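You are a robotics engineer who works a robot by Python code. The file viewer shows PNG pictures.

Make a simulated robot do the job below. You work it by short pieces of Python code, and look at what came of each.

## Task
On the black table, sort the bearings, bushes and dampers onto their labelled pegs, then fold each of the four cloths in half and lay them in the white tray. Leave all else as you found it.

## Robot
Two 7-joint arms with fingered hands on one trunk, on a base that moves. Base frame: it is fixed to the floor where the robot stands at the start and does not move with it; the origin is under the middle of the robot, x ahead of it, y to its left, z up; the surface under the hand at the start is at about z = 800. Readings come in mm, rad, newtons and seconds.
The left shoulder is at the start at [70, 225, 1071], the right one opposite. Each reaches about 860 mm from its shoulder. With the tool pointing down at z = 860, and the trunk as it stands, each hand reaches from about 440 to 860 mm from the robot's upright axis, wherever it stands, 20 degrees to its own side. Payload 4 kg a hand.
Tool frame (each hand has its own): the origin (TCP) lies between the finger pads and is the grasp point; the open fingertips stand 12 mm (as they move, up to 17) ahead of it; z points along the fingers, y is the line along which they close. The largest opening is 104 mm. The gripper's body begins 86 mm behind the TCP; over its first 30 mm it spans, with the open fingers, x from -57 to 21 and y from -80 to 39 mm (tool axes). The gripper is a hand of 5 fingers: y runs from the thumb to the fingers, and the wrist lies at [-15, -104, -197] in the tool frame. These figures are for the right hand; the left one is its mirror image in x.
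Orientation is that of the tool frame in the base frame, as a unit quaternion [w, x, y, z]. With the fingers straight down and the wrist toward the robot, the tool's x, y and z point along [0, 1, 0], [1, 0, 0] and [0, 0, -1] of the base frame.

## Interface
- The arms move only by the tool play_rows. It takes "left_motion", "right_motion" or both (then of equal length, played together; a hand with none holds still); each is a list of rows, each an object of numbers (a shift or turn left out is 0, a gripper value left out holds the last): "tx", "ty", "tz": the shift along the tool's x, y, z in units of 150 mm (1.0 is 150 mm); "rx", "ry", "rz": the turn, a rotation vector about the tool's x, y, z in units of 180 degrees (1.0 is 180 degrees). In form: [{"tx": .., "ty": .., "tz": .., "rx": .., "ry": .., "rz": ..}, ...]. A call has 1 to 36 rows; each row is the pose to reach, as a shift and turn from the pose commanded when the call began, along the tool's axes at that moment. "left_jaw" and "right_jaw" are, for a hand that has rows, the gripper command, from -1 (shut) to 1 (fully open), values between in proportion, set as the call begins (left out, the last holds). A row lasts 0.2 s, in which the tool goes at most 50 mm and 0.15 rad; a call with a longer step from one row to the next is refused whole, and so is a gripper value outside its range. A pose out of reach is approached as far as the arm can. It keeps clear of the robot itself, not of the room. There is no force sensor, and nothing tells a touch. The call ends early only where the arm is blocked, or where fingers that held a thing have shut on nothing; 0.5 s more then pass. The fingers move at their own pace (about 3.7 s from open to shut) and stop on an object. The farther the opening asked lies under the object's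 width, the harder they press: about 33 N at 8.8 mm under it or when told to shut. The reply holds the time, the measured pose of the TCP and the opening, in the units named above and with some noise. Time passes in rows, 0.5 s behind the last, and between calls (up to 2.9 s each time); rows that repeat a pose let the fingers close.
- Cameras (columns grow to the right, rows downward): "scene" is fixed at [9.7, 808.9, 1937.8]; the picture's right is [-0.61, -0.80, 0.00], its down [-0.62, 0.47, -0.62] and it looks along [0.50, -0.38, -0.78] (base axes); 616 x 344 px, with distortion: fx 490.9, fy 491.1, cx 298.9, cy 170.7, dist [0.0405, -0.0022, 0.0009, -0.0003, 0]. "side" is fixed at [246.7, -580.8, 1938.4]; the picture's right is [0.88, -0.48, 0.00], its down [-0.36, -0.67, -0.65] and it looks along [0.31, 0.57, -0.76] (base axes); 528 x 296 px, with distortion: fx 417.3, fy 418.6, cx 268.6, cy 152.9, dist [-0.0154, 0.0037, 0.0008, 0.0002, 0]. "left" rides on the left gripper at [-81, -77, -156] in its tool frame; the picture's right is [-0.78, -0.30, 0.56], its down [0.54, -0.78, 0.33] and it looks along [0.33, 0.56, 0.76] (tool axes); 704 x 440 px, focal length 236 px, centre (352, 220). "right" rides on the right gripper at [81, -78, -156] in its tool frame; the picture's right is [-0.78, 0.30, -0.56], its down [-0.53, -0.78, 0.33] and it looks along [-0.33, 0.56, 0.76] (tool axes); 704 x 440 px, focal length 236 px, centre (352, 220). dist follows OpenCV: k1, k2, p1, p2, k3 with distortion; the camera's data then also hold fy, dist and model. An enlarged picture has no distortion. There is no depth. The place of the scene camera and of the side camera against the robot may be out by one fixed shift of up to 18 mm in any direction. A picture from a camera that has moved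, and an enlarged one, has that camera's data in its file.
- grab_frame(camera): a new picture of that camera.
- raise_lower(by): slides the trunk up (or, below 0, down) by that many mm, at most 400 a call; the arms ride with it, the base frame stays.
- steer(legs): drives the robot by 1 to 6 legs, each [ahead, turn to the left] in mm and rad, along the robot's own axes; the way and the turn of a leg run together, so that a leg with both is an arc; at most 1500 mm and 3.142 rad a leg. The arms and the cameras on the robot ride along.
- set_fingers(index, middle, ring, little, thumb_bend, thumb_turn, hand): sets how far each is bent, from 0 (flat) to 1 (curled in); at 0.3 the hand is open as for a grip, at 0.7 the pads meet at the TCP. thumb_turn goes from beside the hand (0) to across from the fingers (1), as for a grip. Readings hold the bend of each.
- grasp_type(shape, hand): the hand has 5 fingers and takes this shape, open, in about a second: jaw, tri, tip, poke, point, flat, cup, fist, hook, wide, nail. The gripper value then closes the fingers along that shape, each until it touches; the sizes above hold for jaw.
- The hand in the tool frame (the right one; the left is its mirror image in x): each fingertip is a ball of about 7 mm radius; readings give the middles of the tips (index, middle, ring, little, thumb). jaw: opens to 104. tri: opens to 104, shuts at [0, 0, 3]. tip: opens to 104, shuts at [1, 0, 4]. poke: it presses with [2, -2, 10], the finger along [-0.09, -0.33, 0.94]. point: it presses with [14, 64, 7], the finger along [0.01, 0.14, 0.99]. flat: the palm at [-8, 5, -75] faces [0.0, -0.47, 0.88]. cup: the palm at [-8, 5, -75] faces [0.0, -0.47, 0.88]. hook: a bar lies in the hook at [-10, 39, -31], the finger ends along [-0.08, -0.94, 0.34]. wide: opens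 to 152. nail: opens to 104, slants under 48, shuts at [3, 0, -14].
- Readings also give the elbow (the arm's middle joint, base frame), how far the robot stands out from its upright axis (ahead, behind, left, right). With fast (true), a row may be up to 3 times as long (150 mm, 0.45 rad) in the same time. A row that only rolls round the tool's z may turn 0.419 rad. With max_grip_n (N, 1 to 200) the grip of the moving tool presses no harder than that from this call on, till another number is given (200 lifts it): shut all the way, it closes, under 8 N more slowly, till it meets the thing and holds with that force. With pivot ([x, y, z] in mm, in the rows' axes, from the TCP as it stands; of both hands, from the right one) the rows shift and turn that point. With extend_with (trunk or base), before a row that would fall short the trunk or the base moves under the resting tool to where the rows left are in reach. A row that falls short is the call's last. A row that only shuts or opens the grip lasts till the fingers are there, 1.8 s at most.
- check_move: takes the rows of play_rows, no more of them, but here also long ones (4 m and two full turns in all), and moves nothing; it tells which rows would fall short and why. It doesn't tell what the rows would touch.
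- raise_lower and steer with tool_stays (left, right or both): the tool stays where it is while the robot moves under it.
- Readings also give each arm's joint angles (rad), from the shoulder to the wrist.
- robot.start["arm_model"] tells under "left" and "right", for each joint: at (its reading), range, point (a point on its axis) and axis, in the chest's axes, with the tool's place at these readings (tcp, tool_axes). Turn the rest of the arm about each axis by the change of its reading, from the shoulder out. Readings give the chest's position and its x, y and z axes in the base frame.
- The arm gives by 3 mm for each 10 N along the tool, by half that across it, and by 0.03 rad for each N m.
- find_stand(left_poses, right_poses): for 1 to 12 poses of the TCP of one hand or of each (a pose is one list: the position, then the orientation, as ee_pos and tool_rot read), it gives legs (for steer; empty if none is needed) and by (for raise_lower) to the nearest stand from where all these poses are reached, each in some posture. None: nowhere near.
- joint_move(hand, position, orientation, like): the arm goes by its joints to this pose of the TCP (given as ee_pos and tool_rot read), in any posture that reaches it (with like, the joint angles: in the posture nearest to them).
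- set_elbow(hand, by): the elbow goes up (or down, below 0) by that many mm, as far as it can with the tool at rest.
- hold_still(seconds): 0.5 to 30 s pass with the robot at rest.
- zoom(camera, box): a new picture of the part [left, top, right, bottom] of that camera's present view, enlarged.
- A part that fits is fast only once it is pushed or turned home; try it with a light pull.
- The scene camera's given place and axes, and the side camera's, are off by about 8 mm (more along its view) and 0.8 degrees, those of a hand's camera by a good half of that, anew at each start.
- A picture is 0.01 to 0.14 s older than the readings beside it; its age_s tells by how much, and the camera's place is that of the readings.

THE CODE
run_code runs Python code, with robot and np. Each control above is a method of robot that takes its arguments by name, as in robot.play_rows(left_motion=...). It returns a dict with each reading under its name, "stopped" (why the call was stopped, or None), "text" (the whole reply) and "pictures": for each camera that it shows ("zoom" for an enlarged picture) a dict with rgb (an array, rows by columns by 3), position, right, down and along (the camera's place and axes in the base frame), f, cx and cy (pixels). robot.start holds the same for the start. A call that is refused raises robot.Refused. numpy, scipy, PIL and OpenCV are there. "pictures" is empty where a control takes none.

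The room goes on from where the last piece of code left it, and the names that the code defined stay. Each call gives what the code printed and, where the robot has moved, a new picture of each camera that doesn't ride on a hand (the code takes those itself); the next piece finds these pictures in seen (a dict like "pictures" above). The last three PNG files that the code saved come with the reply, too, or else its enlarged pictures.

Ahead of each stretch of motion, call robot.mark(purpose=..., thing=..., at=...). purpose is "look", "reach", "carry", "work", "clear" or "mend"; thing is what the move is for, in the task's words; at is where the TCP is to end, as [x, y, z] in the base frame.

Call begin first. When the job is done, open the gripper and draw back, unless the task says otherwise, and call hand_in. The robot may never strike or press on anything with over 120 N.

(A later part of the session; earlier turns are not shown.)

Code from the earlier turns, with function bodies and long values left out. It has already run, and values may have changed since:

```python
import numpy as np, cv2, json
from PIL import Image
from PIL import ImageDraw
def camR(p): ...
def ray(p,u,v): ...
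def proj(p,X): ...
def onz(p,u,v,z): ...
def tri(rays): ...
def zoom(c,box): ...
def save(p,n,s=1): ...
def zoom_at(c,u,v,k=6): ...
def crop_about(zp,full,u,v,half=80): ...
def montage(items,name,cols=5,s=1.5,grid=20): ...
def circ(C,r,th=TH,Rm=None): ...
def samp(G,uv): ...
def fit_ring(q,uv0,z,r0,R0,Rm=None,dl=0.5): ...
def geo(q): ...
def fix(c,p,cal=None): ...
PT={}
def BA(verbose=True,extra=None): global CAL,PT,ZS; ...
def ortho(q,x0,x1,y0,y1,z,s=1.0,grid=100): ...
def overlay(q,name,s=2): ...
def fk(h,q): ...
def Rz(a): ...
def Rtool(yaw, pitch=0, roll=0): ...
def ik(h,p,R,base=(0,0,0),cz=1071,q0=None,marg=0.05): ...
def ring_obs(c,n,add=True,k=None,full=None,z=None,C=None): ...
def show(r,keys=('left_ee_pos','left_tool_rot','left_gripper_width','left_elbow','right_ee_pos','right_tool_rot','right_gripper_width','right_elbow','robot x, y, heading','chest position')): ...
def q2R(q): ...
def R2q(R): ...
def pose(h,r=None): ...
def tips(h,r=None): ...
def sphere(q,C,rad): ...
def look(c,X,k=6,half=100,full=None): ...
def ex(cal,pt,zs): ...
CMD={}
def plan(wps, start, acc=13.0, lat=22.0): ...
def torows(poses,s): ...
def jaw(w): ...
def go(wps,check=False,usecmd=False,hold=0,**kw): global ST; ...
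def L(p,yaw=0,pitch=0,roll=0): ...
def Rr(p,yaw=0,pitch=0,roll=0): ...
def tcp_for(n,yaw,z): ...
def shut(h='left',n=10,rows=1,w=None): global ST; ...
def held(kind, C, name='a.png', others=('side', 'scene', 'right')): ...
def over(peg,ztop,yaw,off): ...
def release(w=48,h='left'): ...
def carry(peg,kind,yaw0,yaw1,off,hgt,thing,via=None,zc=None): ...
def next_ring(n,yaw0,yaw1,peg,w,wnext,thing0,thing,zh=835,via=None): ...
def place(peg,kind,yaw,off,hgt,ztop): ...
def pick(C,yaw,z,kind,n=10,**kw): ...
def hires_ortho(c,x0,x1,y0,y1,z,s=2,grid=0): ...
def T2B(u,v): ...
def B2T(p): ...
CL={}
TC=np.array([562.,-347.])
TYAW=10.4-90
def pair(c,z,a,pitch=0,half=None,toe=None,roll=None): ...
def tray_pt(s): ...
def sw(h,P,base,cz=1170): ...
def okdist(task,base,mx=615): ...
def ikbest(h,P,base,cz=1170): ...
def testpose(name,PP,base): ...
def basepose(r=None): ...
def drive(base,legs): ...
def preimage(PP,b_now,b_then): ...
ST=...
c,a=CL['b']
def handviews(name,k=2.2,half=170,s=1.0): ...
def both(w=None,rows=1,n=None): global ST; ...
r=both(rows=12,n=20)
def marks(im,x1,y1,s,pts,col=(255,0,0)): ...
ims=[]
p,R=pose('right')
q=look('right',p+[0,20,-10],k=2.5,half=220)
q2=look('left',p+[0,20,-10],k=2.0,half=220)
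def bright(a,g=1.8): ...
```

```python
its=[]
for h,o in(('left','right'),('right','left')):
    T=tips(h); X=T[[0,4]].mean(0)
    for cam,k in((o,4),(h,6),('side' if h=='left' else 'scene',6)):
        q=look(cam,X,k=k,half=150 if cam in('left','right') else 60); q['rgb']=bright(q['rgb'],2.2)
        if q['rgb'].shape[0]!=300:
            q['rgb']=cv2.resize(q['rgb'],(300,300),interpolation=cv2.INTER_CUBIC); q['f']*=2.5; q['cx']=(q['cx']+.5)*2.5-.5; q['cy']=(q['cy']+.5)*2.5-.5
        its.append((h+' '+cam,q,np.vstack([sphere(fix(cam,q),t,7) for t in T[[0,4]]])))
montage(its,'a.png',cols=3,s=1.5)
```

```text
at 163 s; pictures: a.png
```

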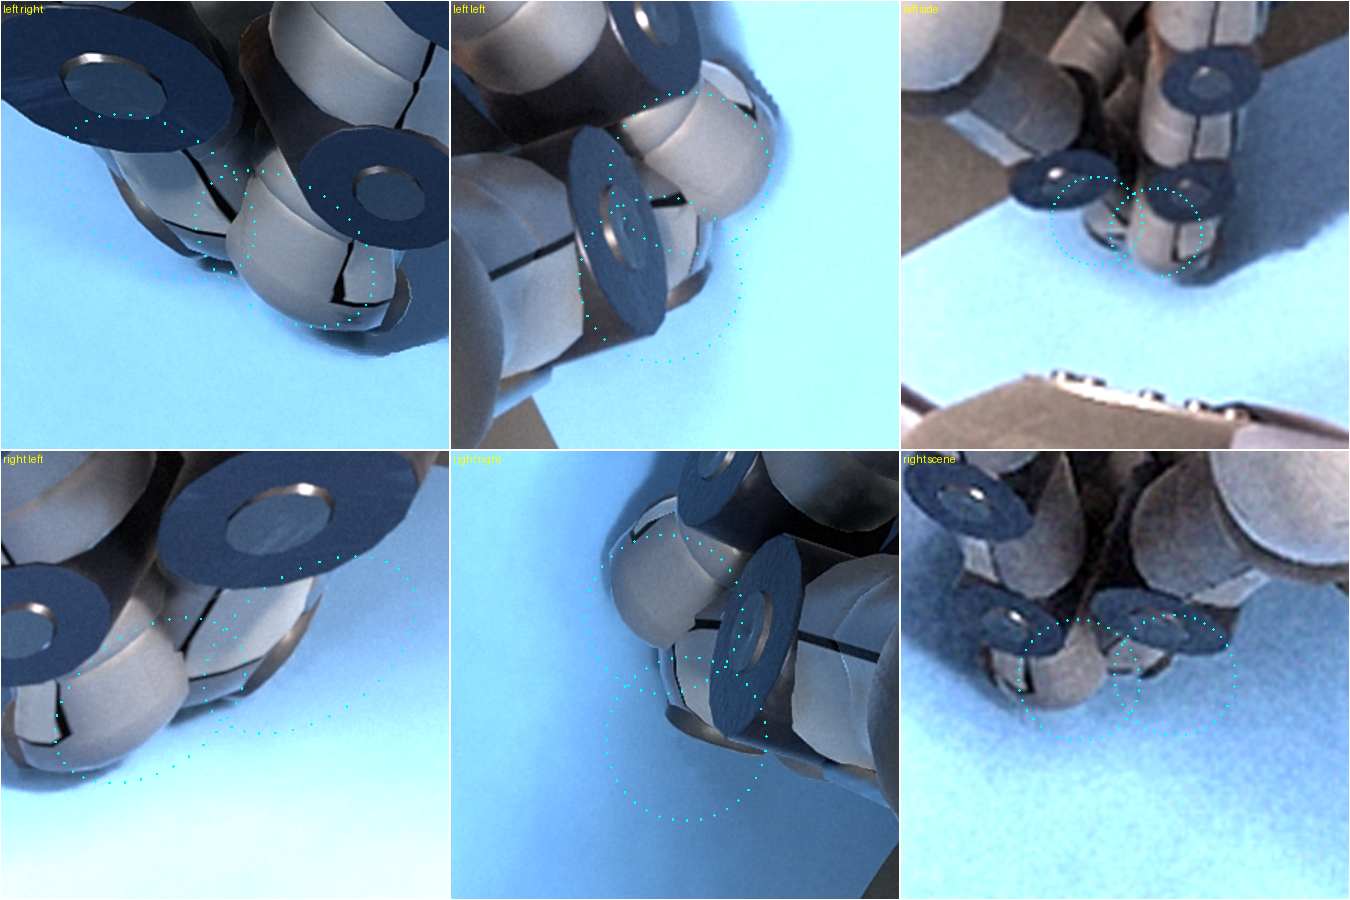

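```python
robot.mark(purpose='mend',thing='blue cloth',at=[402,358,812])
c2=c+(Rz(a)@np.array([3,0,0]))[:2]; a2=a+1.7
r=go([(pair(c2,826,a2,0.7),8,0)])
r=both(104,rows=10)
print(r['left_fingertips'],r['right_fingertips'])
save(robot.grab_frame(camera='left')['pictures']['left'],'b.png',1.2)
save(robot.grab_frame(camera='right')['pictures']['right'],'c.png',1.2)
r=go([(pair(c2,811.3,a2,0.7),6,0)])
print(tips('left')[[0,1,2,4],2].round(1),tips('right')[[0,1,2,4],2].round(1))
def cloth_views(name,x0,x1,y0,y1,pts=(),s=1.3,z=803.6,cams=('scene','left','right')):
    ims=[]
    for cam in cams:
        im=hires_ortho(cam,x0,x1,y0,y1,z,s,grid=0) if cam in('scene','side') else ortho(fix(cam,robot.grab_frame(camera=cam)['pictures'][cam]),x0,x1,y0,y1,z,s,0)
        ims.append(marks(im,x1,y1,s,pts))
    save(bright(np.hstack(ims),1.3),name)
BP=[PT['b'+k] for k in('FL','FR','NL','NR')]
cloth_views('a.png',220,580,180,540,BP)
```

```text
left 3 rows t 164.7 at [379.9 455.4 824.9] err [ 0.2 -0.4 -1.1] rot [ 0.09 -0.04 -0.23] w 0.0 elbow [-34.0, 516.0, 1011.0]
right 3 rows t 164.7 at [425.4 261.  824.3] err [ 1.1  0.1 -1.7] rot [ 0.02 -0.11 -0.13] w 0.0 elbow [526.0, -39.0, 1052.0]
t 168.5 None [(98.0, [379.9, 455.5, 825.8]), (97.7, [425.4, 260.8, 824.2])]
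[[-6.5, 57.0, 2.9], [11.1, 59.2, 4.1], [27.8, 59.3, 0.1], [41.2, 53.7, -16.7], [0.1, -59.3, 1.0]] [[6.1, 56.8, 2.9], [-11.3, 59.4, 3.6], [-27.9, 59.1, 0.5], [-43.1, 56.5, -19.1], [-0.1, -58.5, 2.0]]
left 3 rows t 171.1 at [379.5 455.7 811.9] err [-0.2 -0.1  0.6] rot [ 0.01 -0.13  0.25] w 97.7 elbow [-35.0, 513.0, 1006.0]
right 3 rows t 171.1 at [425.3 260.6 812. ] err [ 1.  -0.3  0.7] rot [ 0.02 -0.11 -0.13] w 97.7 elbow [524.0, -40.0, 1046.0]
[809.8 808.7 812.7 810.1] [809.9 809.3 812.4 809.2]
at 173 s; pictures: scene, side, b.png, c.png, a.png
```

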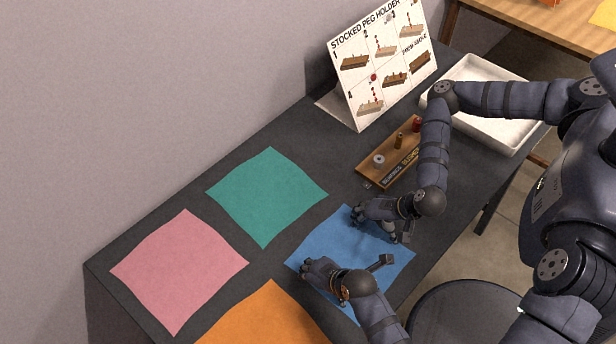

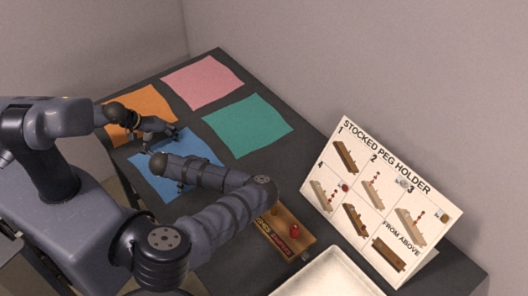

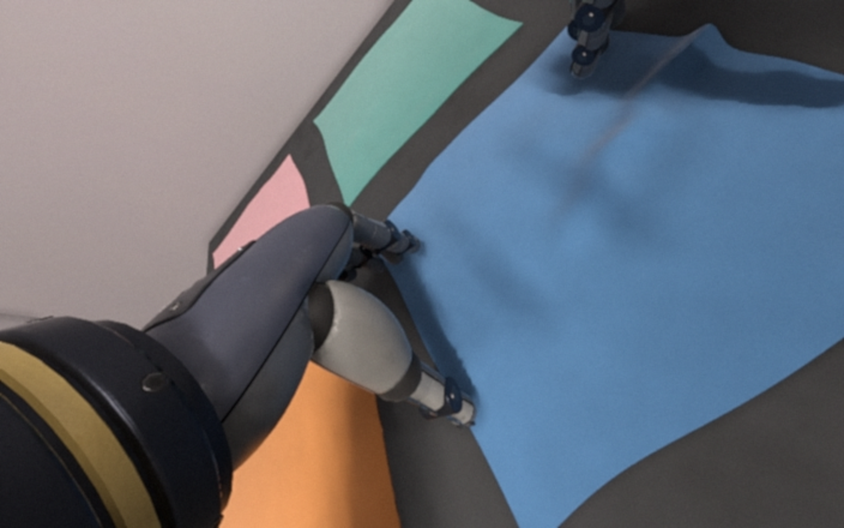

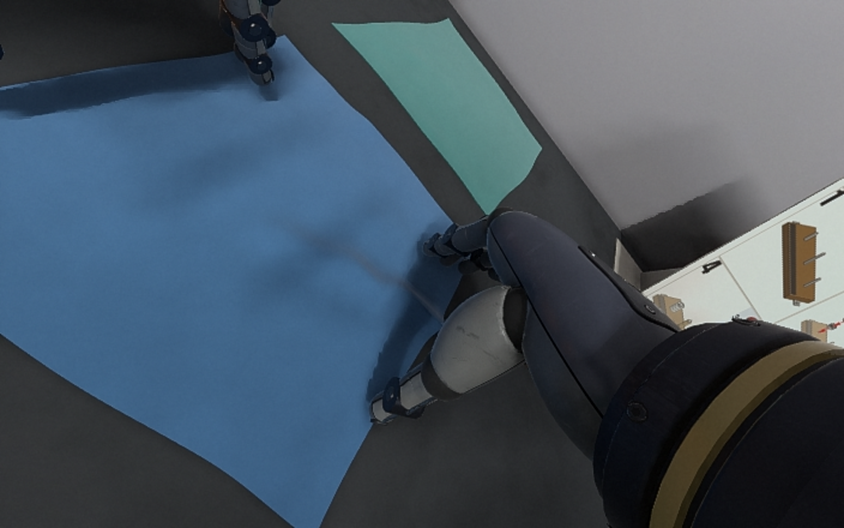

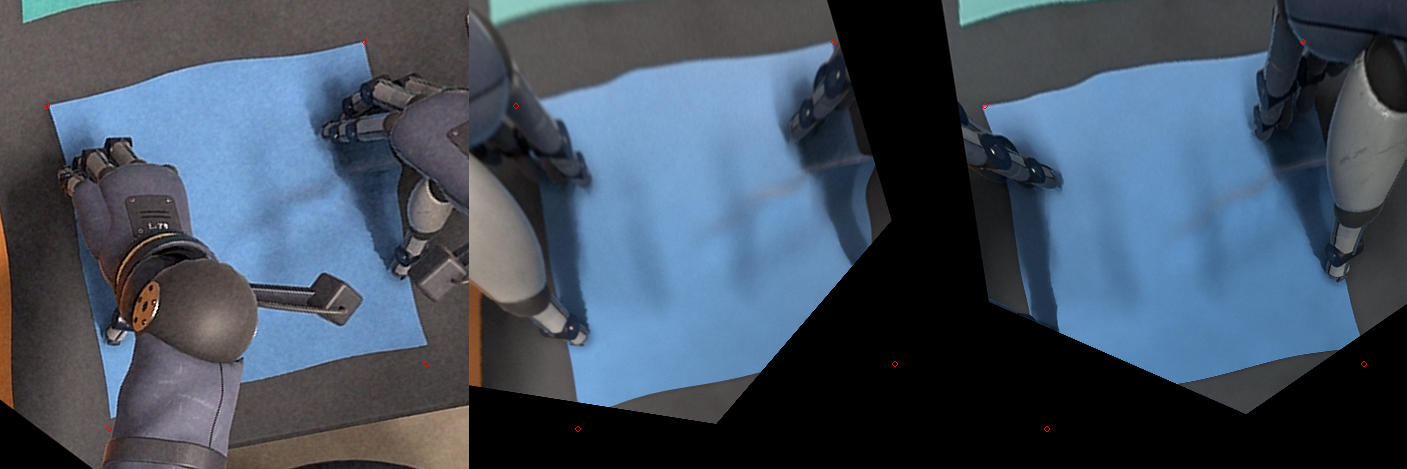

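```python
robot.mark(purpose='work',thing='blue cloth',at=[402,358,811])
r=go([(pair(c2,809.8,a2,0.2),3,0)],usecmd=True)
print(tips('left')[[0,1,2,4],2].round(1),tips('right')[[0,1,2,4],2].round(1))
r=both(76,rows=3)
print(r['left_fingertips'],r['right_fingertips'])
print(tips('left')[[0,1,2,4],2].round(1),tips('right')[[0,1,2,4],2].round(1))
cloth_views('a.png',220,580,180,540,BP)
save(robot.grab_frame(camera='left')['pictures']['left'],'b.png',1.2)
save(robot.grab_frame(camera='right')['pictures']['right'],'c.png',1.2)
```

```text
left 1 rows t 173.6 at [379.9 455.3 811.8] err [ 0.2 -0.5  2. ] rot [ 0.28 -0.29  0.25] w 97.3 elbow [-33.0, 513.0, 1005.0]
right 1 rows t 173.6 at [424.7 260.7 811.6] err [ 0.4 -0.2  1.8] rot [ 0.12 -0.18 -0.13] w 98.6 elbow [524.0, -41.0, 1045.0]
[809.4 808.3 812.4 810.3] [809.1 808.9 811.5 809.9]
t 176.1 stopped in row 3 (right hand): the held thing left the tool; the commanded pose is now the measured one [(61.7, [380.2, 455.2, 813.0]), (77.2, [423.8, 261.4, 813.2])]
[[-5.3, 34.0, 4.3], [11.2, 41.2, 4.1], [26.6, 33.1, -0.6], [41.8, 35.0, -12.4], [-0.9, -38.1, 2.9]] [[6.3, 47.8, 4.4], [-10.2, 44.9, 4.1], [-28.3, 45.1, -0.6], [-42.6, 47.4, -14.4], [0.0, -47.2, 2.9]]
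[808.7 809.  813.8 810. ] [808.9 809.2 813.8 810.2]
at 176 s; pictures: scene, side, a.png, b.png, c.png
```

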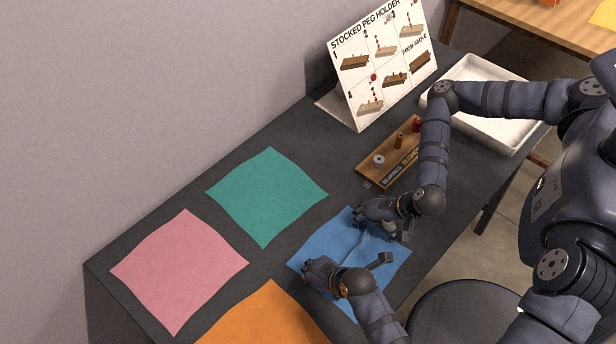

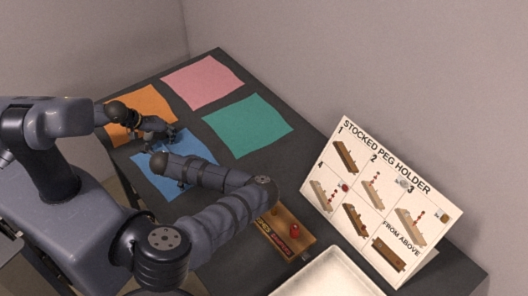

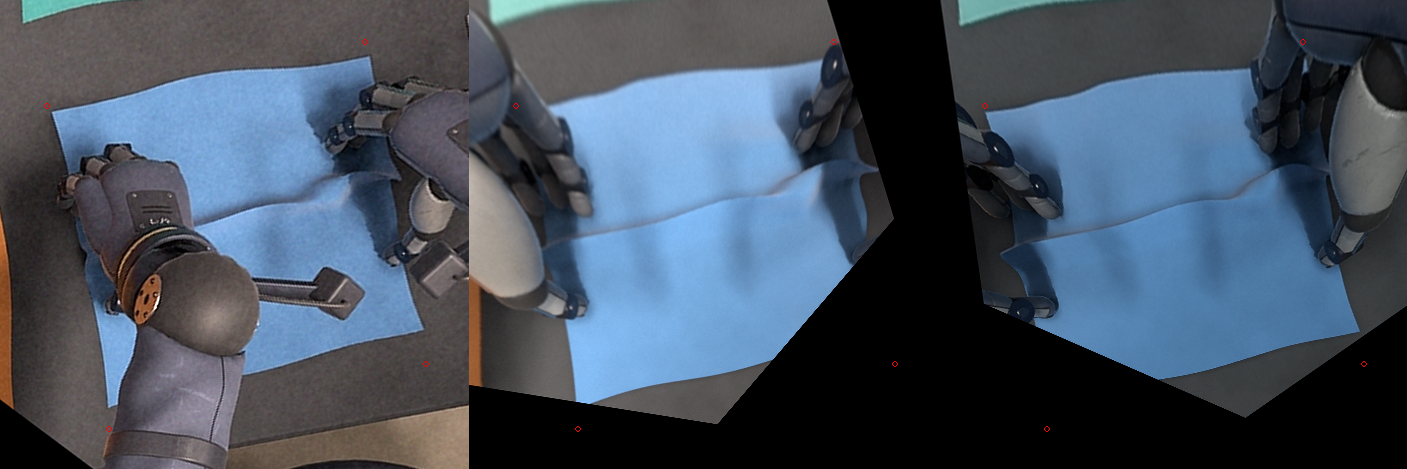

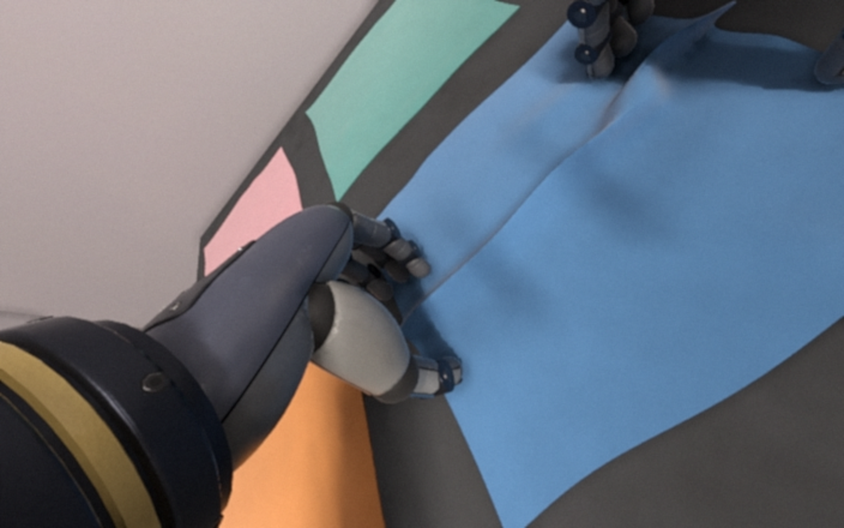

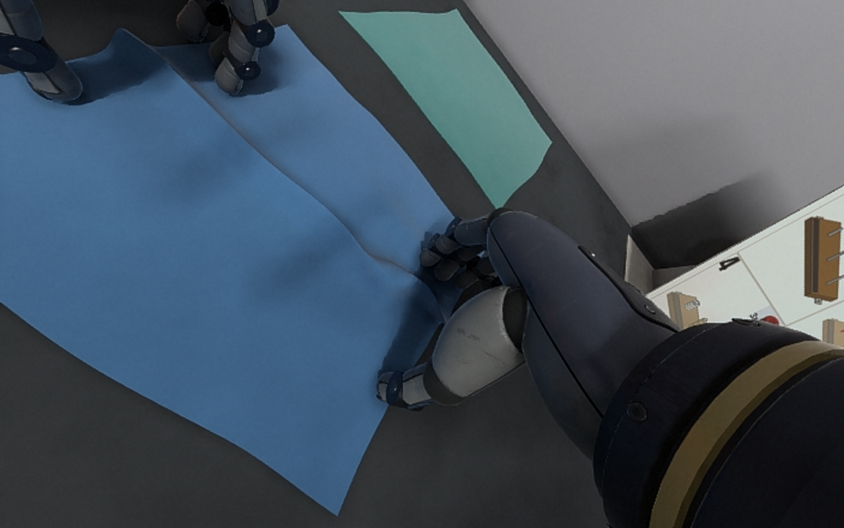

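```python
for h in('left','right'): CMD[h]=pose(h)
ST=robot.play_rows(left_motion=[{'tz':0.6/150}]*8,right_motion=[{'tz':0.6/150}]*8,left_jaw=-1.0,right_jaw=-1.0); r=ST
print(r['time_s'],r['stopped'],r['left_gripper_width'],r['right_gripper_width'],r['left_ee_pos'],r['right_ee_pos'])
print(r['left_fingertips'],r['right_fingertips'])
cloth_views('a.png',220,580,180,540,BP)
save(bright(robot.grab_frame(camera='left')['pictures']['left']['rgb'],1.3),'b.png',1.2)
save(bright(robot.grab_frame(camera='right')['pictures']['right']['rgb'],1.5),'c.png',1.2)
```

```text
181.4 None 6.2 0.3 [380.0, 454.8, 813.5] [423.6, 261.6, 812.9]
[[-5.1, 11.3, 4.0], [10.3, 11.1, 2.9], [26.8, 5.1, -0.2], [43.2, 7.7, -11.6], [-1.5, -1.9, -0.2]] [[5.6, 0.3, 3.7], [-10.2, 2.7, 2.1], [-27.4, 0.6, -0.4], [-43.2, 1.5, -12.3], [-0.6, -11.7, 1.7]]
at 181 s; pictures: scene, side, a.png, b.png, c.png
```

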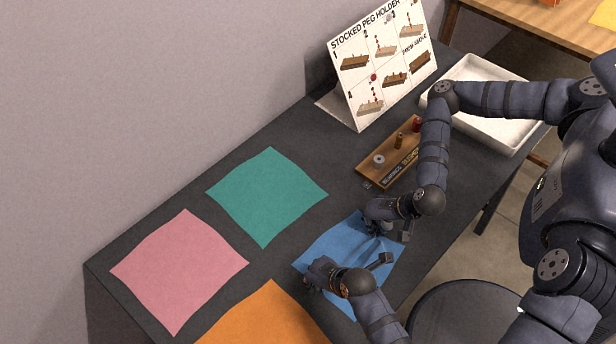

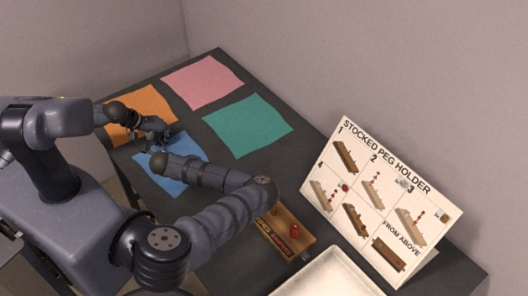

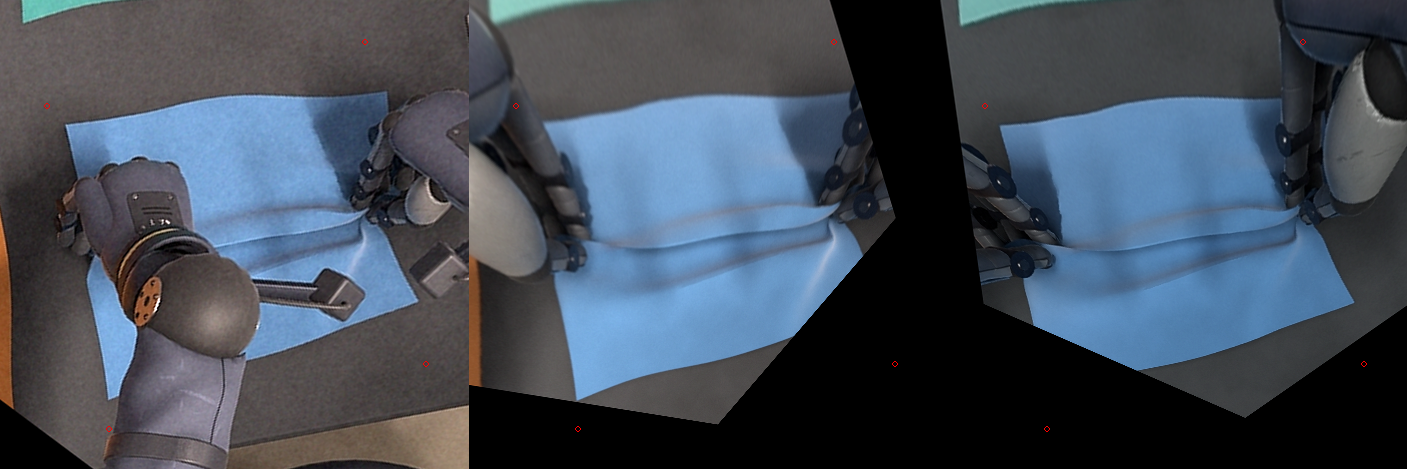

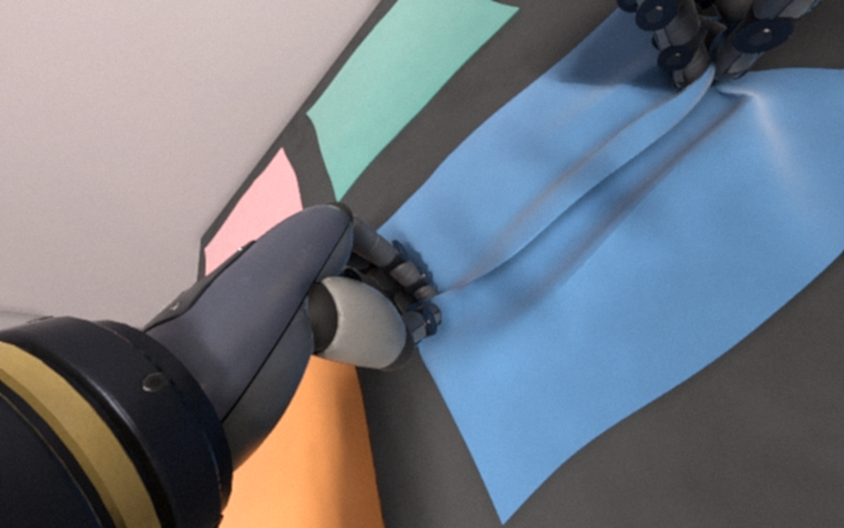

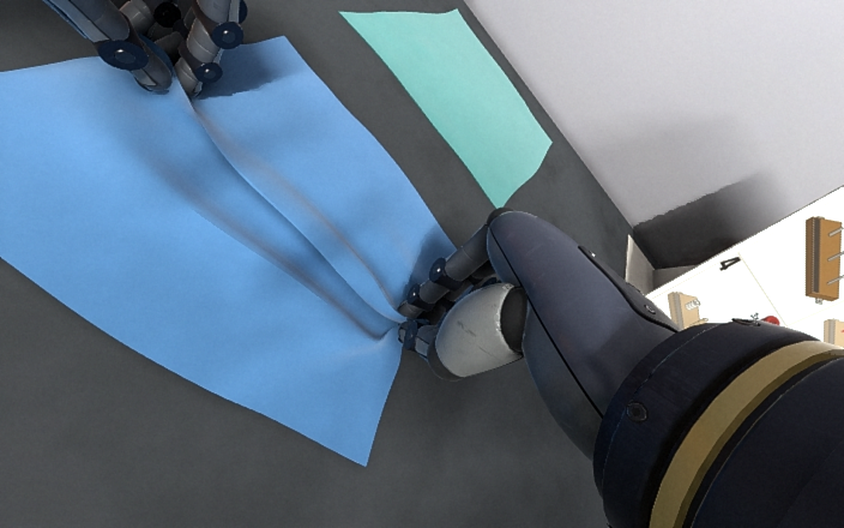

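```python
robot.mark(purpose='work',thing='blue cloth',at=[402,358,1020])
r=go([(pair(c2,835,a2,0,half=100),8,0),(pair(c2,960,a2,0,half=100),22,0)])
print(r['left_fingertips'],r['right_fingertips'])
def four(name,X,k=3,half=170):
    its=[(cam,look(cam,np.array(X,float),k=k,half=half)) for cam in('scene','side')]
    montage(its,name,cols=2,s=2)
four('a.png',[402,358,900],k=3.5,half=145)
save(bright(robot.grab_frame(camera='left')['pictures']['left']['rgb'],1.3),'b.png',1.2)
save(bright(robot.grab_frame(camera='right')['pictures']['right']['rgb'],1.3),'c.png',1.2)
```

```text
left 10 rows t 183.8 at [380.7 456.4 958.4] err [ 1.   0.6 -1.6] rot [ 0.16 -0.16  0.25] w 6.2 elbow [-7.9, 538.0, 1049.0]
right 10 rows t 183.8 at [424.7 261.3 959.3] err [ 0.4  0.4 -0.7] rot [-0.25  0.03  0.03] w 0.0 elbow [544.0, -27.0, 1159.0]
[[-4.2, 10.4, 4.4], [10.3, 11.1, 2.9], [26.8, 5.1, -0.2], [43.2, 7.7, -11.6], [-1.5, -1.9, -0.2]] [[5.6, 0.3, 3.7], [-12.6, 1.4, 1.7], [-27.4, 0.6, -0.4], [-43.2, 1.5, -12.3], [-1.0, -10.2, 2.9]]
at 185 s; pictures: scene, side, a.png, b.png, c.png
```

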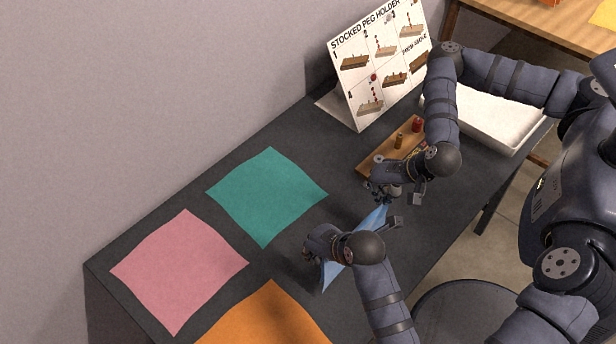

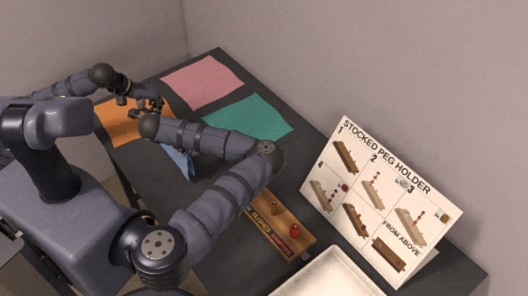

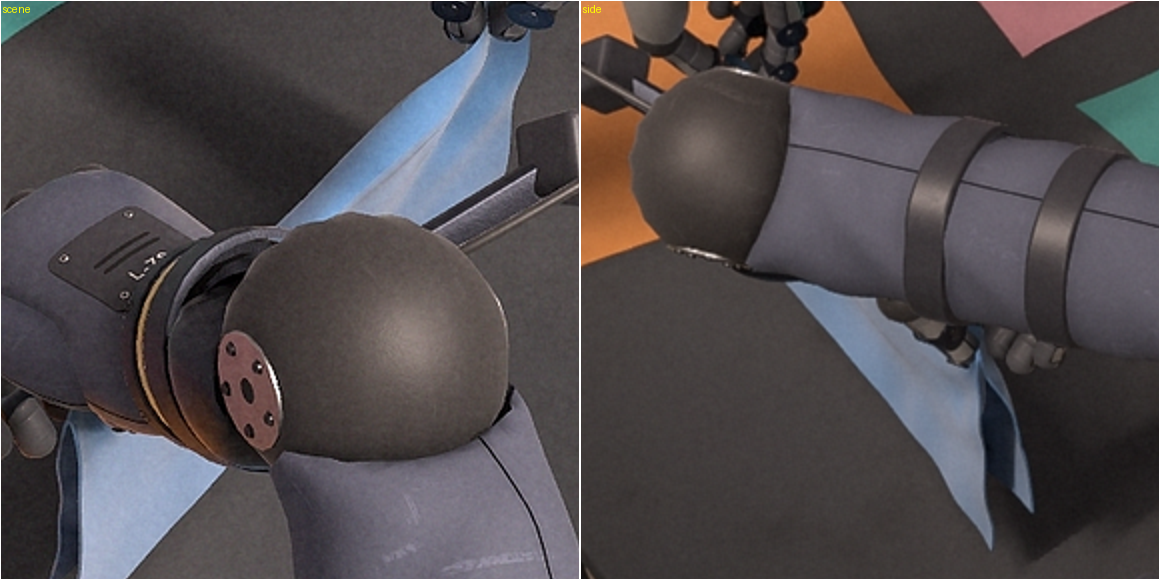

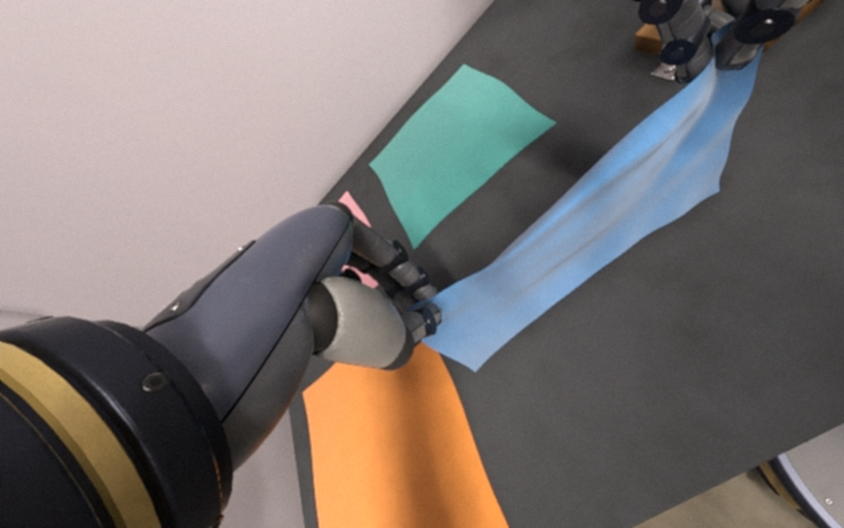

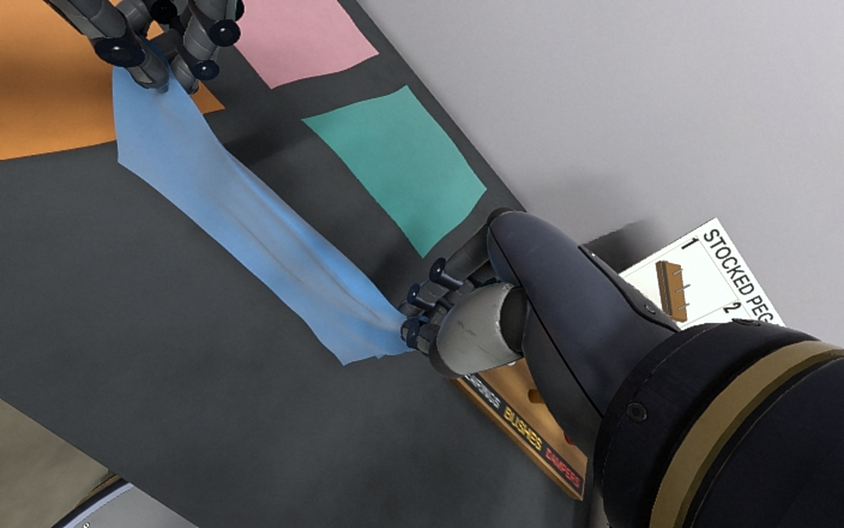

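```python
def G(cam): return fix(cam,robot.grab_frame(camera=cam)['pictures'][cam])
gl,gr=G('left'),G('right')
for n,ul,ur in[('NL',(475,371),(118,161)),('NR',(719,191),(344,365))]:
    X,e=tri([ray(gl,*(np.array(ul)/1.2)),ray(gr,*(np.array(ur)/1.2))]); print(n,X.round(1),np.round(e,1),(Rz(-a2)@(X-np.r_[c2,959])).round(1))
b0=basepose(); print(b0,B2T(b0))
LEG=[[78,float(np.radians(-78))]]; bt=drive(b0,LEG); print(bt,B2T(bt))
for s,z,pt in[(110,1015,0),(110,925,5),(20,825,25),(-15,850,30)]: testpose(f'{s} {z}',pair(tray_pt(s),z,TYAW,pt),bt)
hang=preimage(pair(c2,1015,a2),bt,b0); print('lands at',hang['left'][0].round(),hang['right'][0].round())
PRE=preimage(pair(tray_pt(95),1015,TYAW),b0,bt); print('pre',PRE['left'][0].round(),PRE['right'][0].round())
W=[(pair(c2,990,a2),25,25),(PRE,30,0)]+[(preimage(pair(tray_pt(s),z,TYAW,pt),b0,bt),40,0) for s,z,pt in[(115,925,5),(20,825,25),(-15,850,30),(-30,950,10)]]
go(W,check=True)
```

```text
NL [360.7 485.3 846.4] [0.1 0.1] [ -12.   133.  -112.6]
NR [407.  244.7 830.4] [0.1 0.1] [ -20.5 -111.9 -128.6]
[69.2         0.4        29.76193721] [ 68.21815578 -11.62253079]
[140.37946381 -11.1770892  -48.23806279] [136.30590315 -35.38392217]
110 1015 left [ 1.44  0.52 -1.2   1.24  1.42 -1.18 -0.09] err 0.0 marg 0.83 elbow [ 661.  -33. 1140.]
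110 1015 right [ 1.52  0.37 -1.38  1.73  0.89 -1.79  1.56] err 0.0 marg 0.22 elbow [ 154. -515. 1158.]
110 925 left [ 1.28  0.58 -1.26  1.32  1.34 -0.92 -0.09] err 0.0 marg 0.99 elbow [ 662.   -8. 1094.]
110 925 right [ 1.35  0.36 -1.49  1.76  0.65 -1.72  1.64] err 0.1 marg 0.29 elbow [ 151. -509. 1104.]
20 825 left [ 0.43  0.69 -0.58  1.68  1.07 -0.63 -0.4 ] err 0.0 marg 0.83 elbow [588. 128. 940.]
20 825 right [ 0.51  0.08 -1.18  1.78 -0.6  -1.82  1.26] err 0.0 marg 0.18 elbow [ 125. -344.  885.]
-15 850 left [ 0.87  1.07 -1.32  1.83  0.63 -0.16  0.45] err 0.0 marg 0.68 elbow [ 655.  171. 1062.]
-15 850 right [ 0.43  0.   -1.21  1.82 -0.8  -1.88  1.17] err 0.0 marg 0.13 elbow [ 129. -310.  874.]
lands at [ 650. -220. 1015.] [ 469. -304. 1015.]
pre [ 583.  440. 1015.] [ 578.  240. 1015.]
30 rows: every row is in reach
left fingertips at the last pose, as now bent (base frame): [[468.0, 437.0, 946.0], [471.0, 451.0, 949.0], [469.0, 468.0, 951.0], [472.0, 483.0, 964.0], [455.0, 442.0, 949.0]]
right fingertips at the last pose, as now bent (base frame): [[452.0, 249.0, 946.0], [457.0, 232.0, 948.0], [457.0, 216.0, 951.0], [460.0, 201.0, 963.0], [443.0, 241.0, 946.0]]
at 185 s; pictures: scene, side
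```

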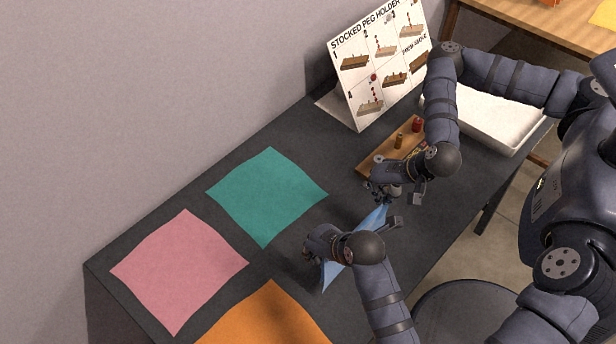

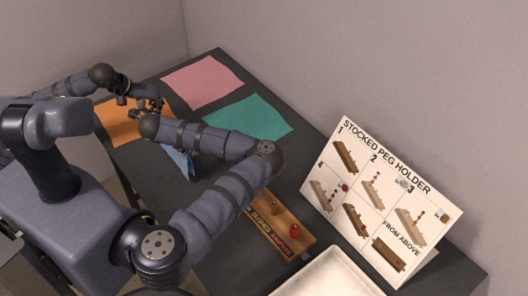

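```python
robot.mark(purpose='carry',thing='blue cloth',at=[566,-367,825])
r=go([(pair(c2,1032,a2),25,0)])
ST=robot.steer(legs=LEG); show(ST); print(basepose(),B2T(basepose()))
save(bright(robot.grab_frame(camera='left')['pictures']['left']['rgb'],1.3),'b.png',1.2)
save(bright(robot.grab_frame(camera='right')['pictures']['right']['rgb'],1.3),'c.png',1.2)
W=[(pair(tray_pt(100),1010,TYAW),30,50),(pair(tray_pt(105),955,TYAW),18,0)]
go(W+[(pair(tray_pt(20),828,TYAW,20),30,0),(pair(tray_pt(-15),850,TYAW,25),30,0)],check=True)
```

```text
left 5 rows t 186.5 at [ 379.4  455.9 1032. ] err [-0.3  0.1  0. ] rot [-0.    0.32 -0.07] w 6.2 elbow [19.0, 547.0, 1072.0]
right 5 rows t 186.5 at [ 424.6  260.1 1031.8] err [ 0.3 -0.8 -0.2] rot [-0.1   0.06 -0.13] w 0.0 elbow [539.0, -32.0, 1233.0]
t 190.7 stopped None {'left_ee_pos': [653.2, -214.7, 1031.6], 'left_tool_rot': [-0.003, 0.993, 0.116, 0.0], 'left_gripper_width': 3.4, 'left_elbow': [664.0, 156.0, 1072.0], 'right_ee_pos': [472.2, -300.4, 1031.5], 'right_tool_rot': [0.0, 0.947, 0.321, -0.002], 'right_gripper_width': 0.0, 'right_elbow': [212.0, -476.1, 1232.0], 'robot x, y, heading': [140.7, -10.4, -0.826], 'chest position': [141.1, -10.1, 1167.9]}
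[141.1        -10.1        -47.69933123] [137.20252736 -34.44831617]
22 rows: every row is in reach
left fingertips at the last pose, as now bent (base frame): [[653.0, -327.0, 850.0], [668.0, -325.0, 853.0], [684.0, -318.0, 854.0], [699.0, -315.0, 867.0], [656.0, -313.0, 849.0]]
right fingertips at the last pose, as now bent (base frame): [[467.0, -350.0, 847.0], [450.0, -357.0, 850.0], [435.0, -361.0, 852.0], [421.0, -363.0, 865.0], [456.0, -343.0, 844.0]]
at 192 s; pictures: scene, side, b.png, c.png
```

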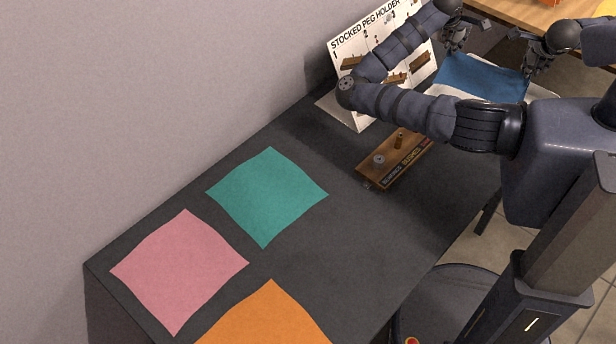

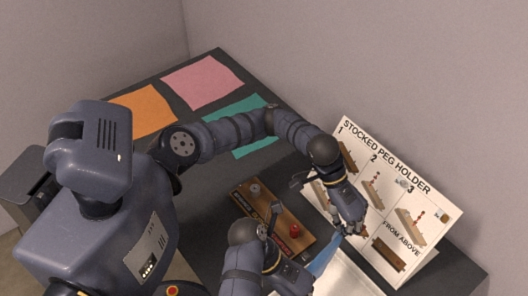

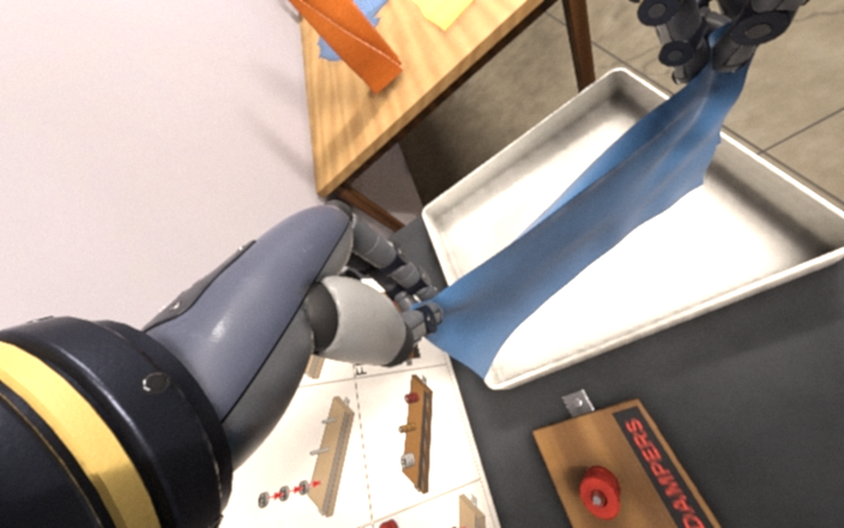

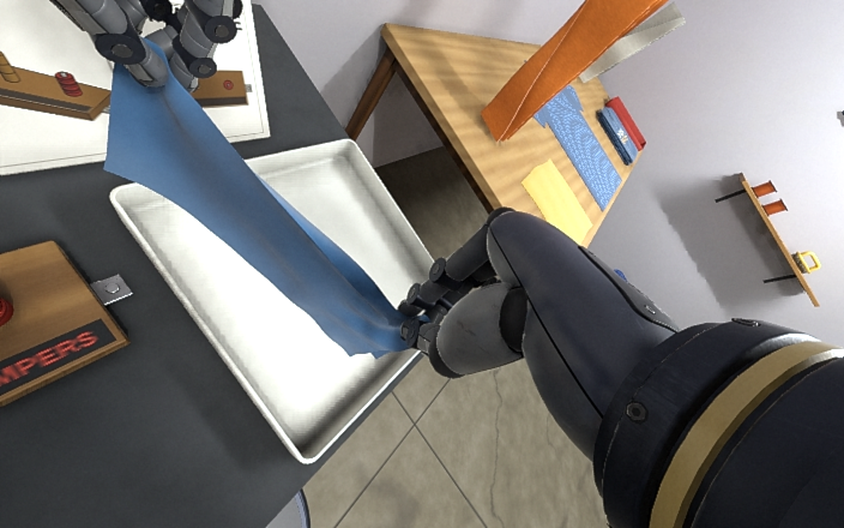

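```python
r=go([(pair(tray_pt(105),1005,TYAW),28,60),(pair(tray_pt(112),955,TYAW),15,0)])
def trayviews(name='a.png'):
    q=look('scene',np.r_[TC,840],k=3.2,half=172); q['rgb']=q['rgb']
    save(q,name,2.2)
    save(robot.grab_frame(camera='left')['pictures']['left'],'b.png',1.2)
    save(robot.grab_frame(camera='right')['pictures']['right'],'c.png',1.2)
trayviews()
```

```text
left 12 rows t 194.9 at [ 680.3 -439.7  955.1] err [-0.3 -0.6  0.1] rot [-0.11  0.23 -0.  ] w 3.4 elbow [633.0, -48.0, 1053.0]
right 12 rows t 194.9 at [ 483.9 -476.   955.1] err [ 0.  -0.8  0.1] rot [-0.07 -0.25  0.09] w 0.0 elbow [150.0, -518.0, 1185.0]
at 196 s; pictures: scene, side, a.png, b.png, c.png
```

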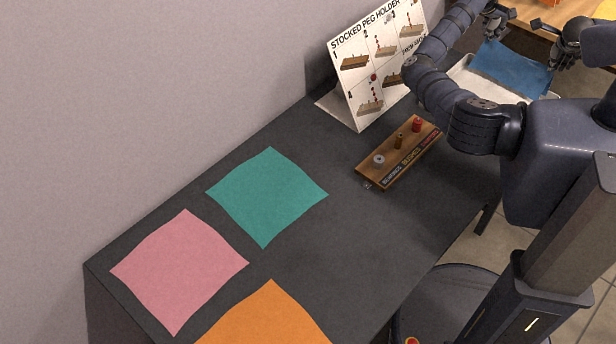

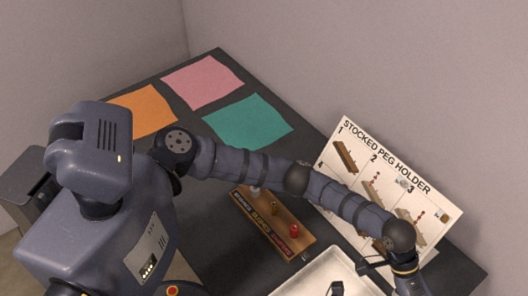

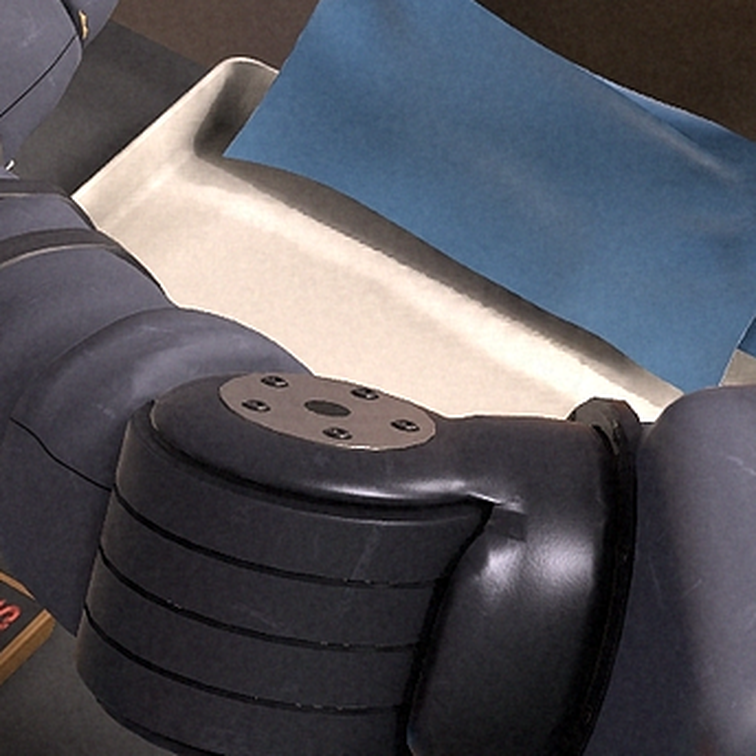

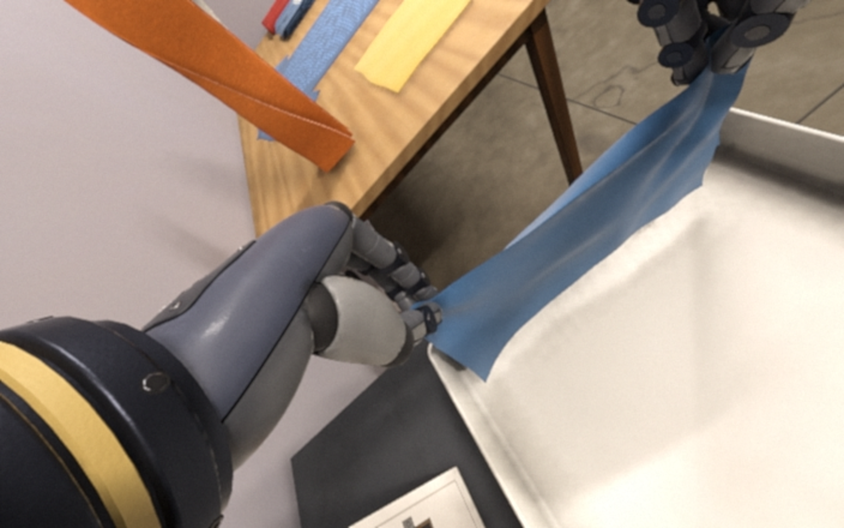

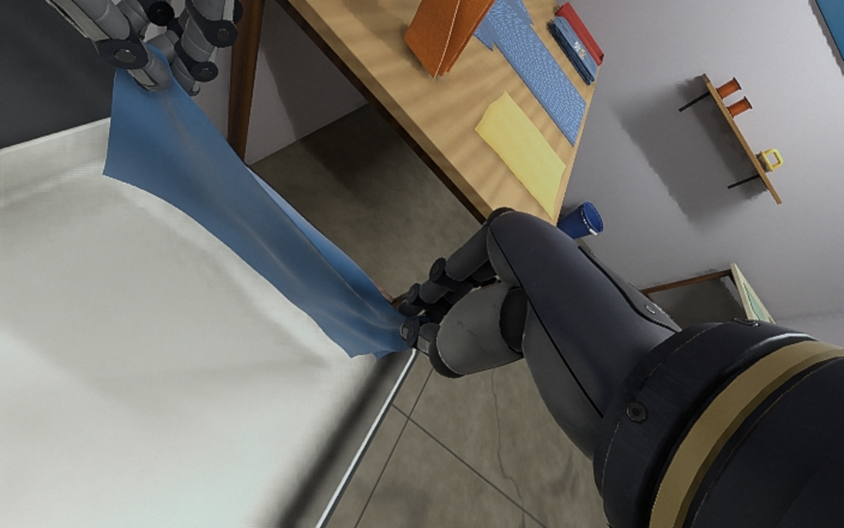

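```python
def laypath(s0,sg,dz=0):
    # s0: where the hands end; sg=+1: the cloth trails away from the robot
    return [(pair(tray_pt(s0+sg*d),z+dz,TYAW,sg*pt),v,15) for d,z,pt,v in[(92,932,2,14),(60,900,7,14),(24,860,12,12),(0,827,15,9)]]
r=go(laypath(6,1))
trayviews()
```

```text
left 15 rows t 199.1 at [ 662.1 -334.7  826.5] err [ 0.7  0.1 -0.5] rot [ 0.23 -0.4   0.16] w 3.4 elbow [616.0, 121.0, 968.0]
right 15 rows t 199.1 at [ 464.6 -370.   827. ] err [-0.1  1.   0. ] rot [0.39 0.1  0.03] w 0.0 elbow [226.0, -465.0, 1102.0]
at 199 s; pictures: scene, side, a.png, b.png, c.png
```

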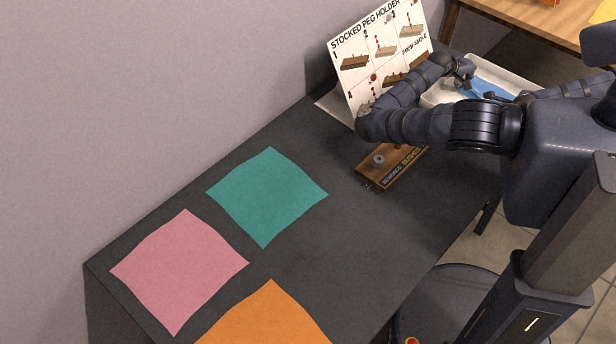

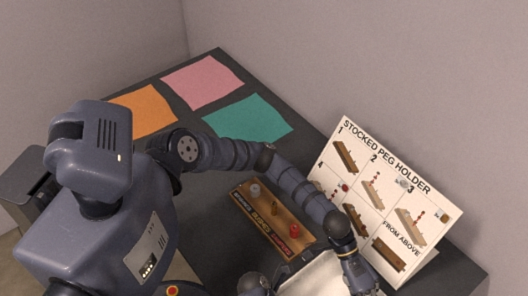

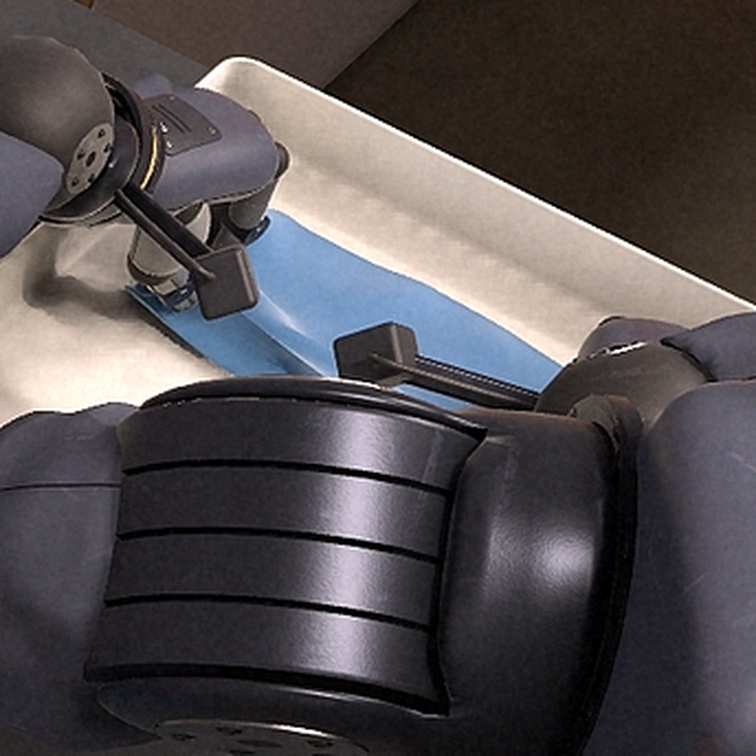

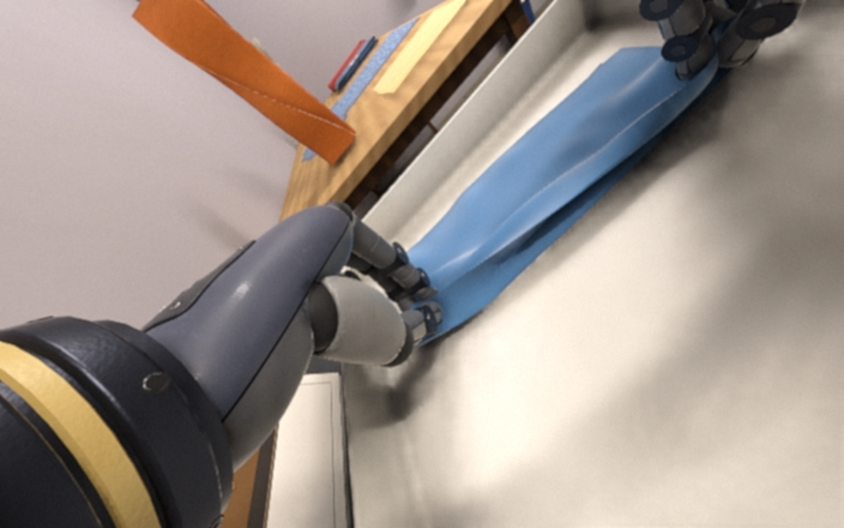

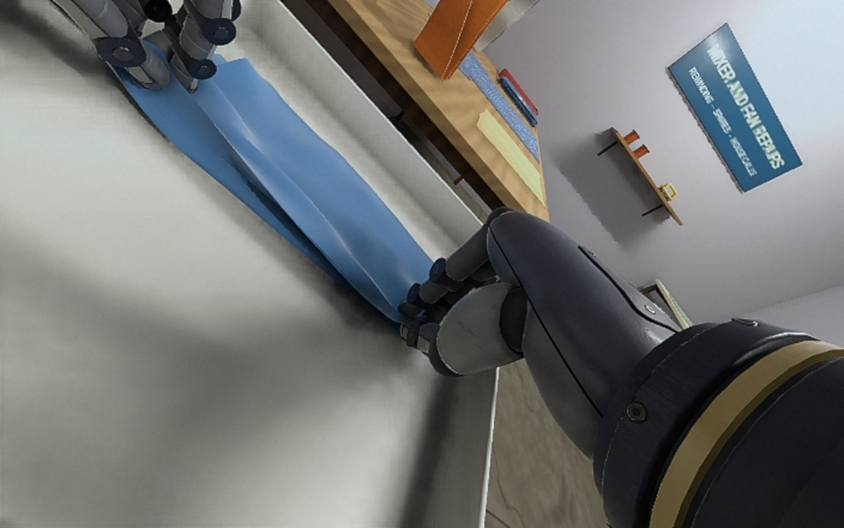

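```python
def tray_ortho(q,z=809,s=1.4,S=170,Tt=175):
    ss=np.arange(S,-S,-1/s); tt=np.arange(Tt,-Tt,-1/s); A,B=np.meshgrid(ss,tt,indexing='ij')
    W=np.c_[A.ravel(),B.ravel(),np.zeros(A.size)]@Rz(TYAW).T+np.r_[TC,z]
    uv=proj(q,W).astype(np.float32).reshape(A.shape+(2,)); uv[(((W-q['position'])@q['along'])<=1).reshape(A.shape)]=-10
    im=Image.fromarray(cv2.remap(q['rgb'],uv[...,0],uv[...,1],cv2.INTER_CUBIC)); d=ImageDraw.Draw(im)
    for v in range(-150,151,50):
        d.line([0,(S-v)*s,8,(S-v)*s],fill=(255,0,0)); d.text((10,(S-v)*s-5),str(v),fill=(255,0,0))
        d.line([(Tt-v)*s,0,(Tt-v)*s,8],fill=(255,0,0)); d.text(((Tt-v)*s-8,10),str(v),fill=(255,0,0))
        for w in range(-150,151,50): d.ellipse([(Tt-w)*s-1,(S-v)*s-1,(Tt-w)*s+1,(S-v)*s+1],fill=(255,0,0))
    return np.array(im)
def tray_maps(name='a.png',z=809,cams=('scene','left','right'),s=1.4):
    ims=[]
    for cam in cams:
        q=fix(cam,zoom('scene',[405,45,575,165])) if cam=='scene' else G(cam)
        ims.append(tray_ortho(q,z,s))
    save(np.hstack(ims),name)
tray_maps()
handviews('b.png',k=2.5)
```

```text
at 199 s; pictures: a.png, b.png
```

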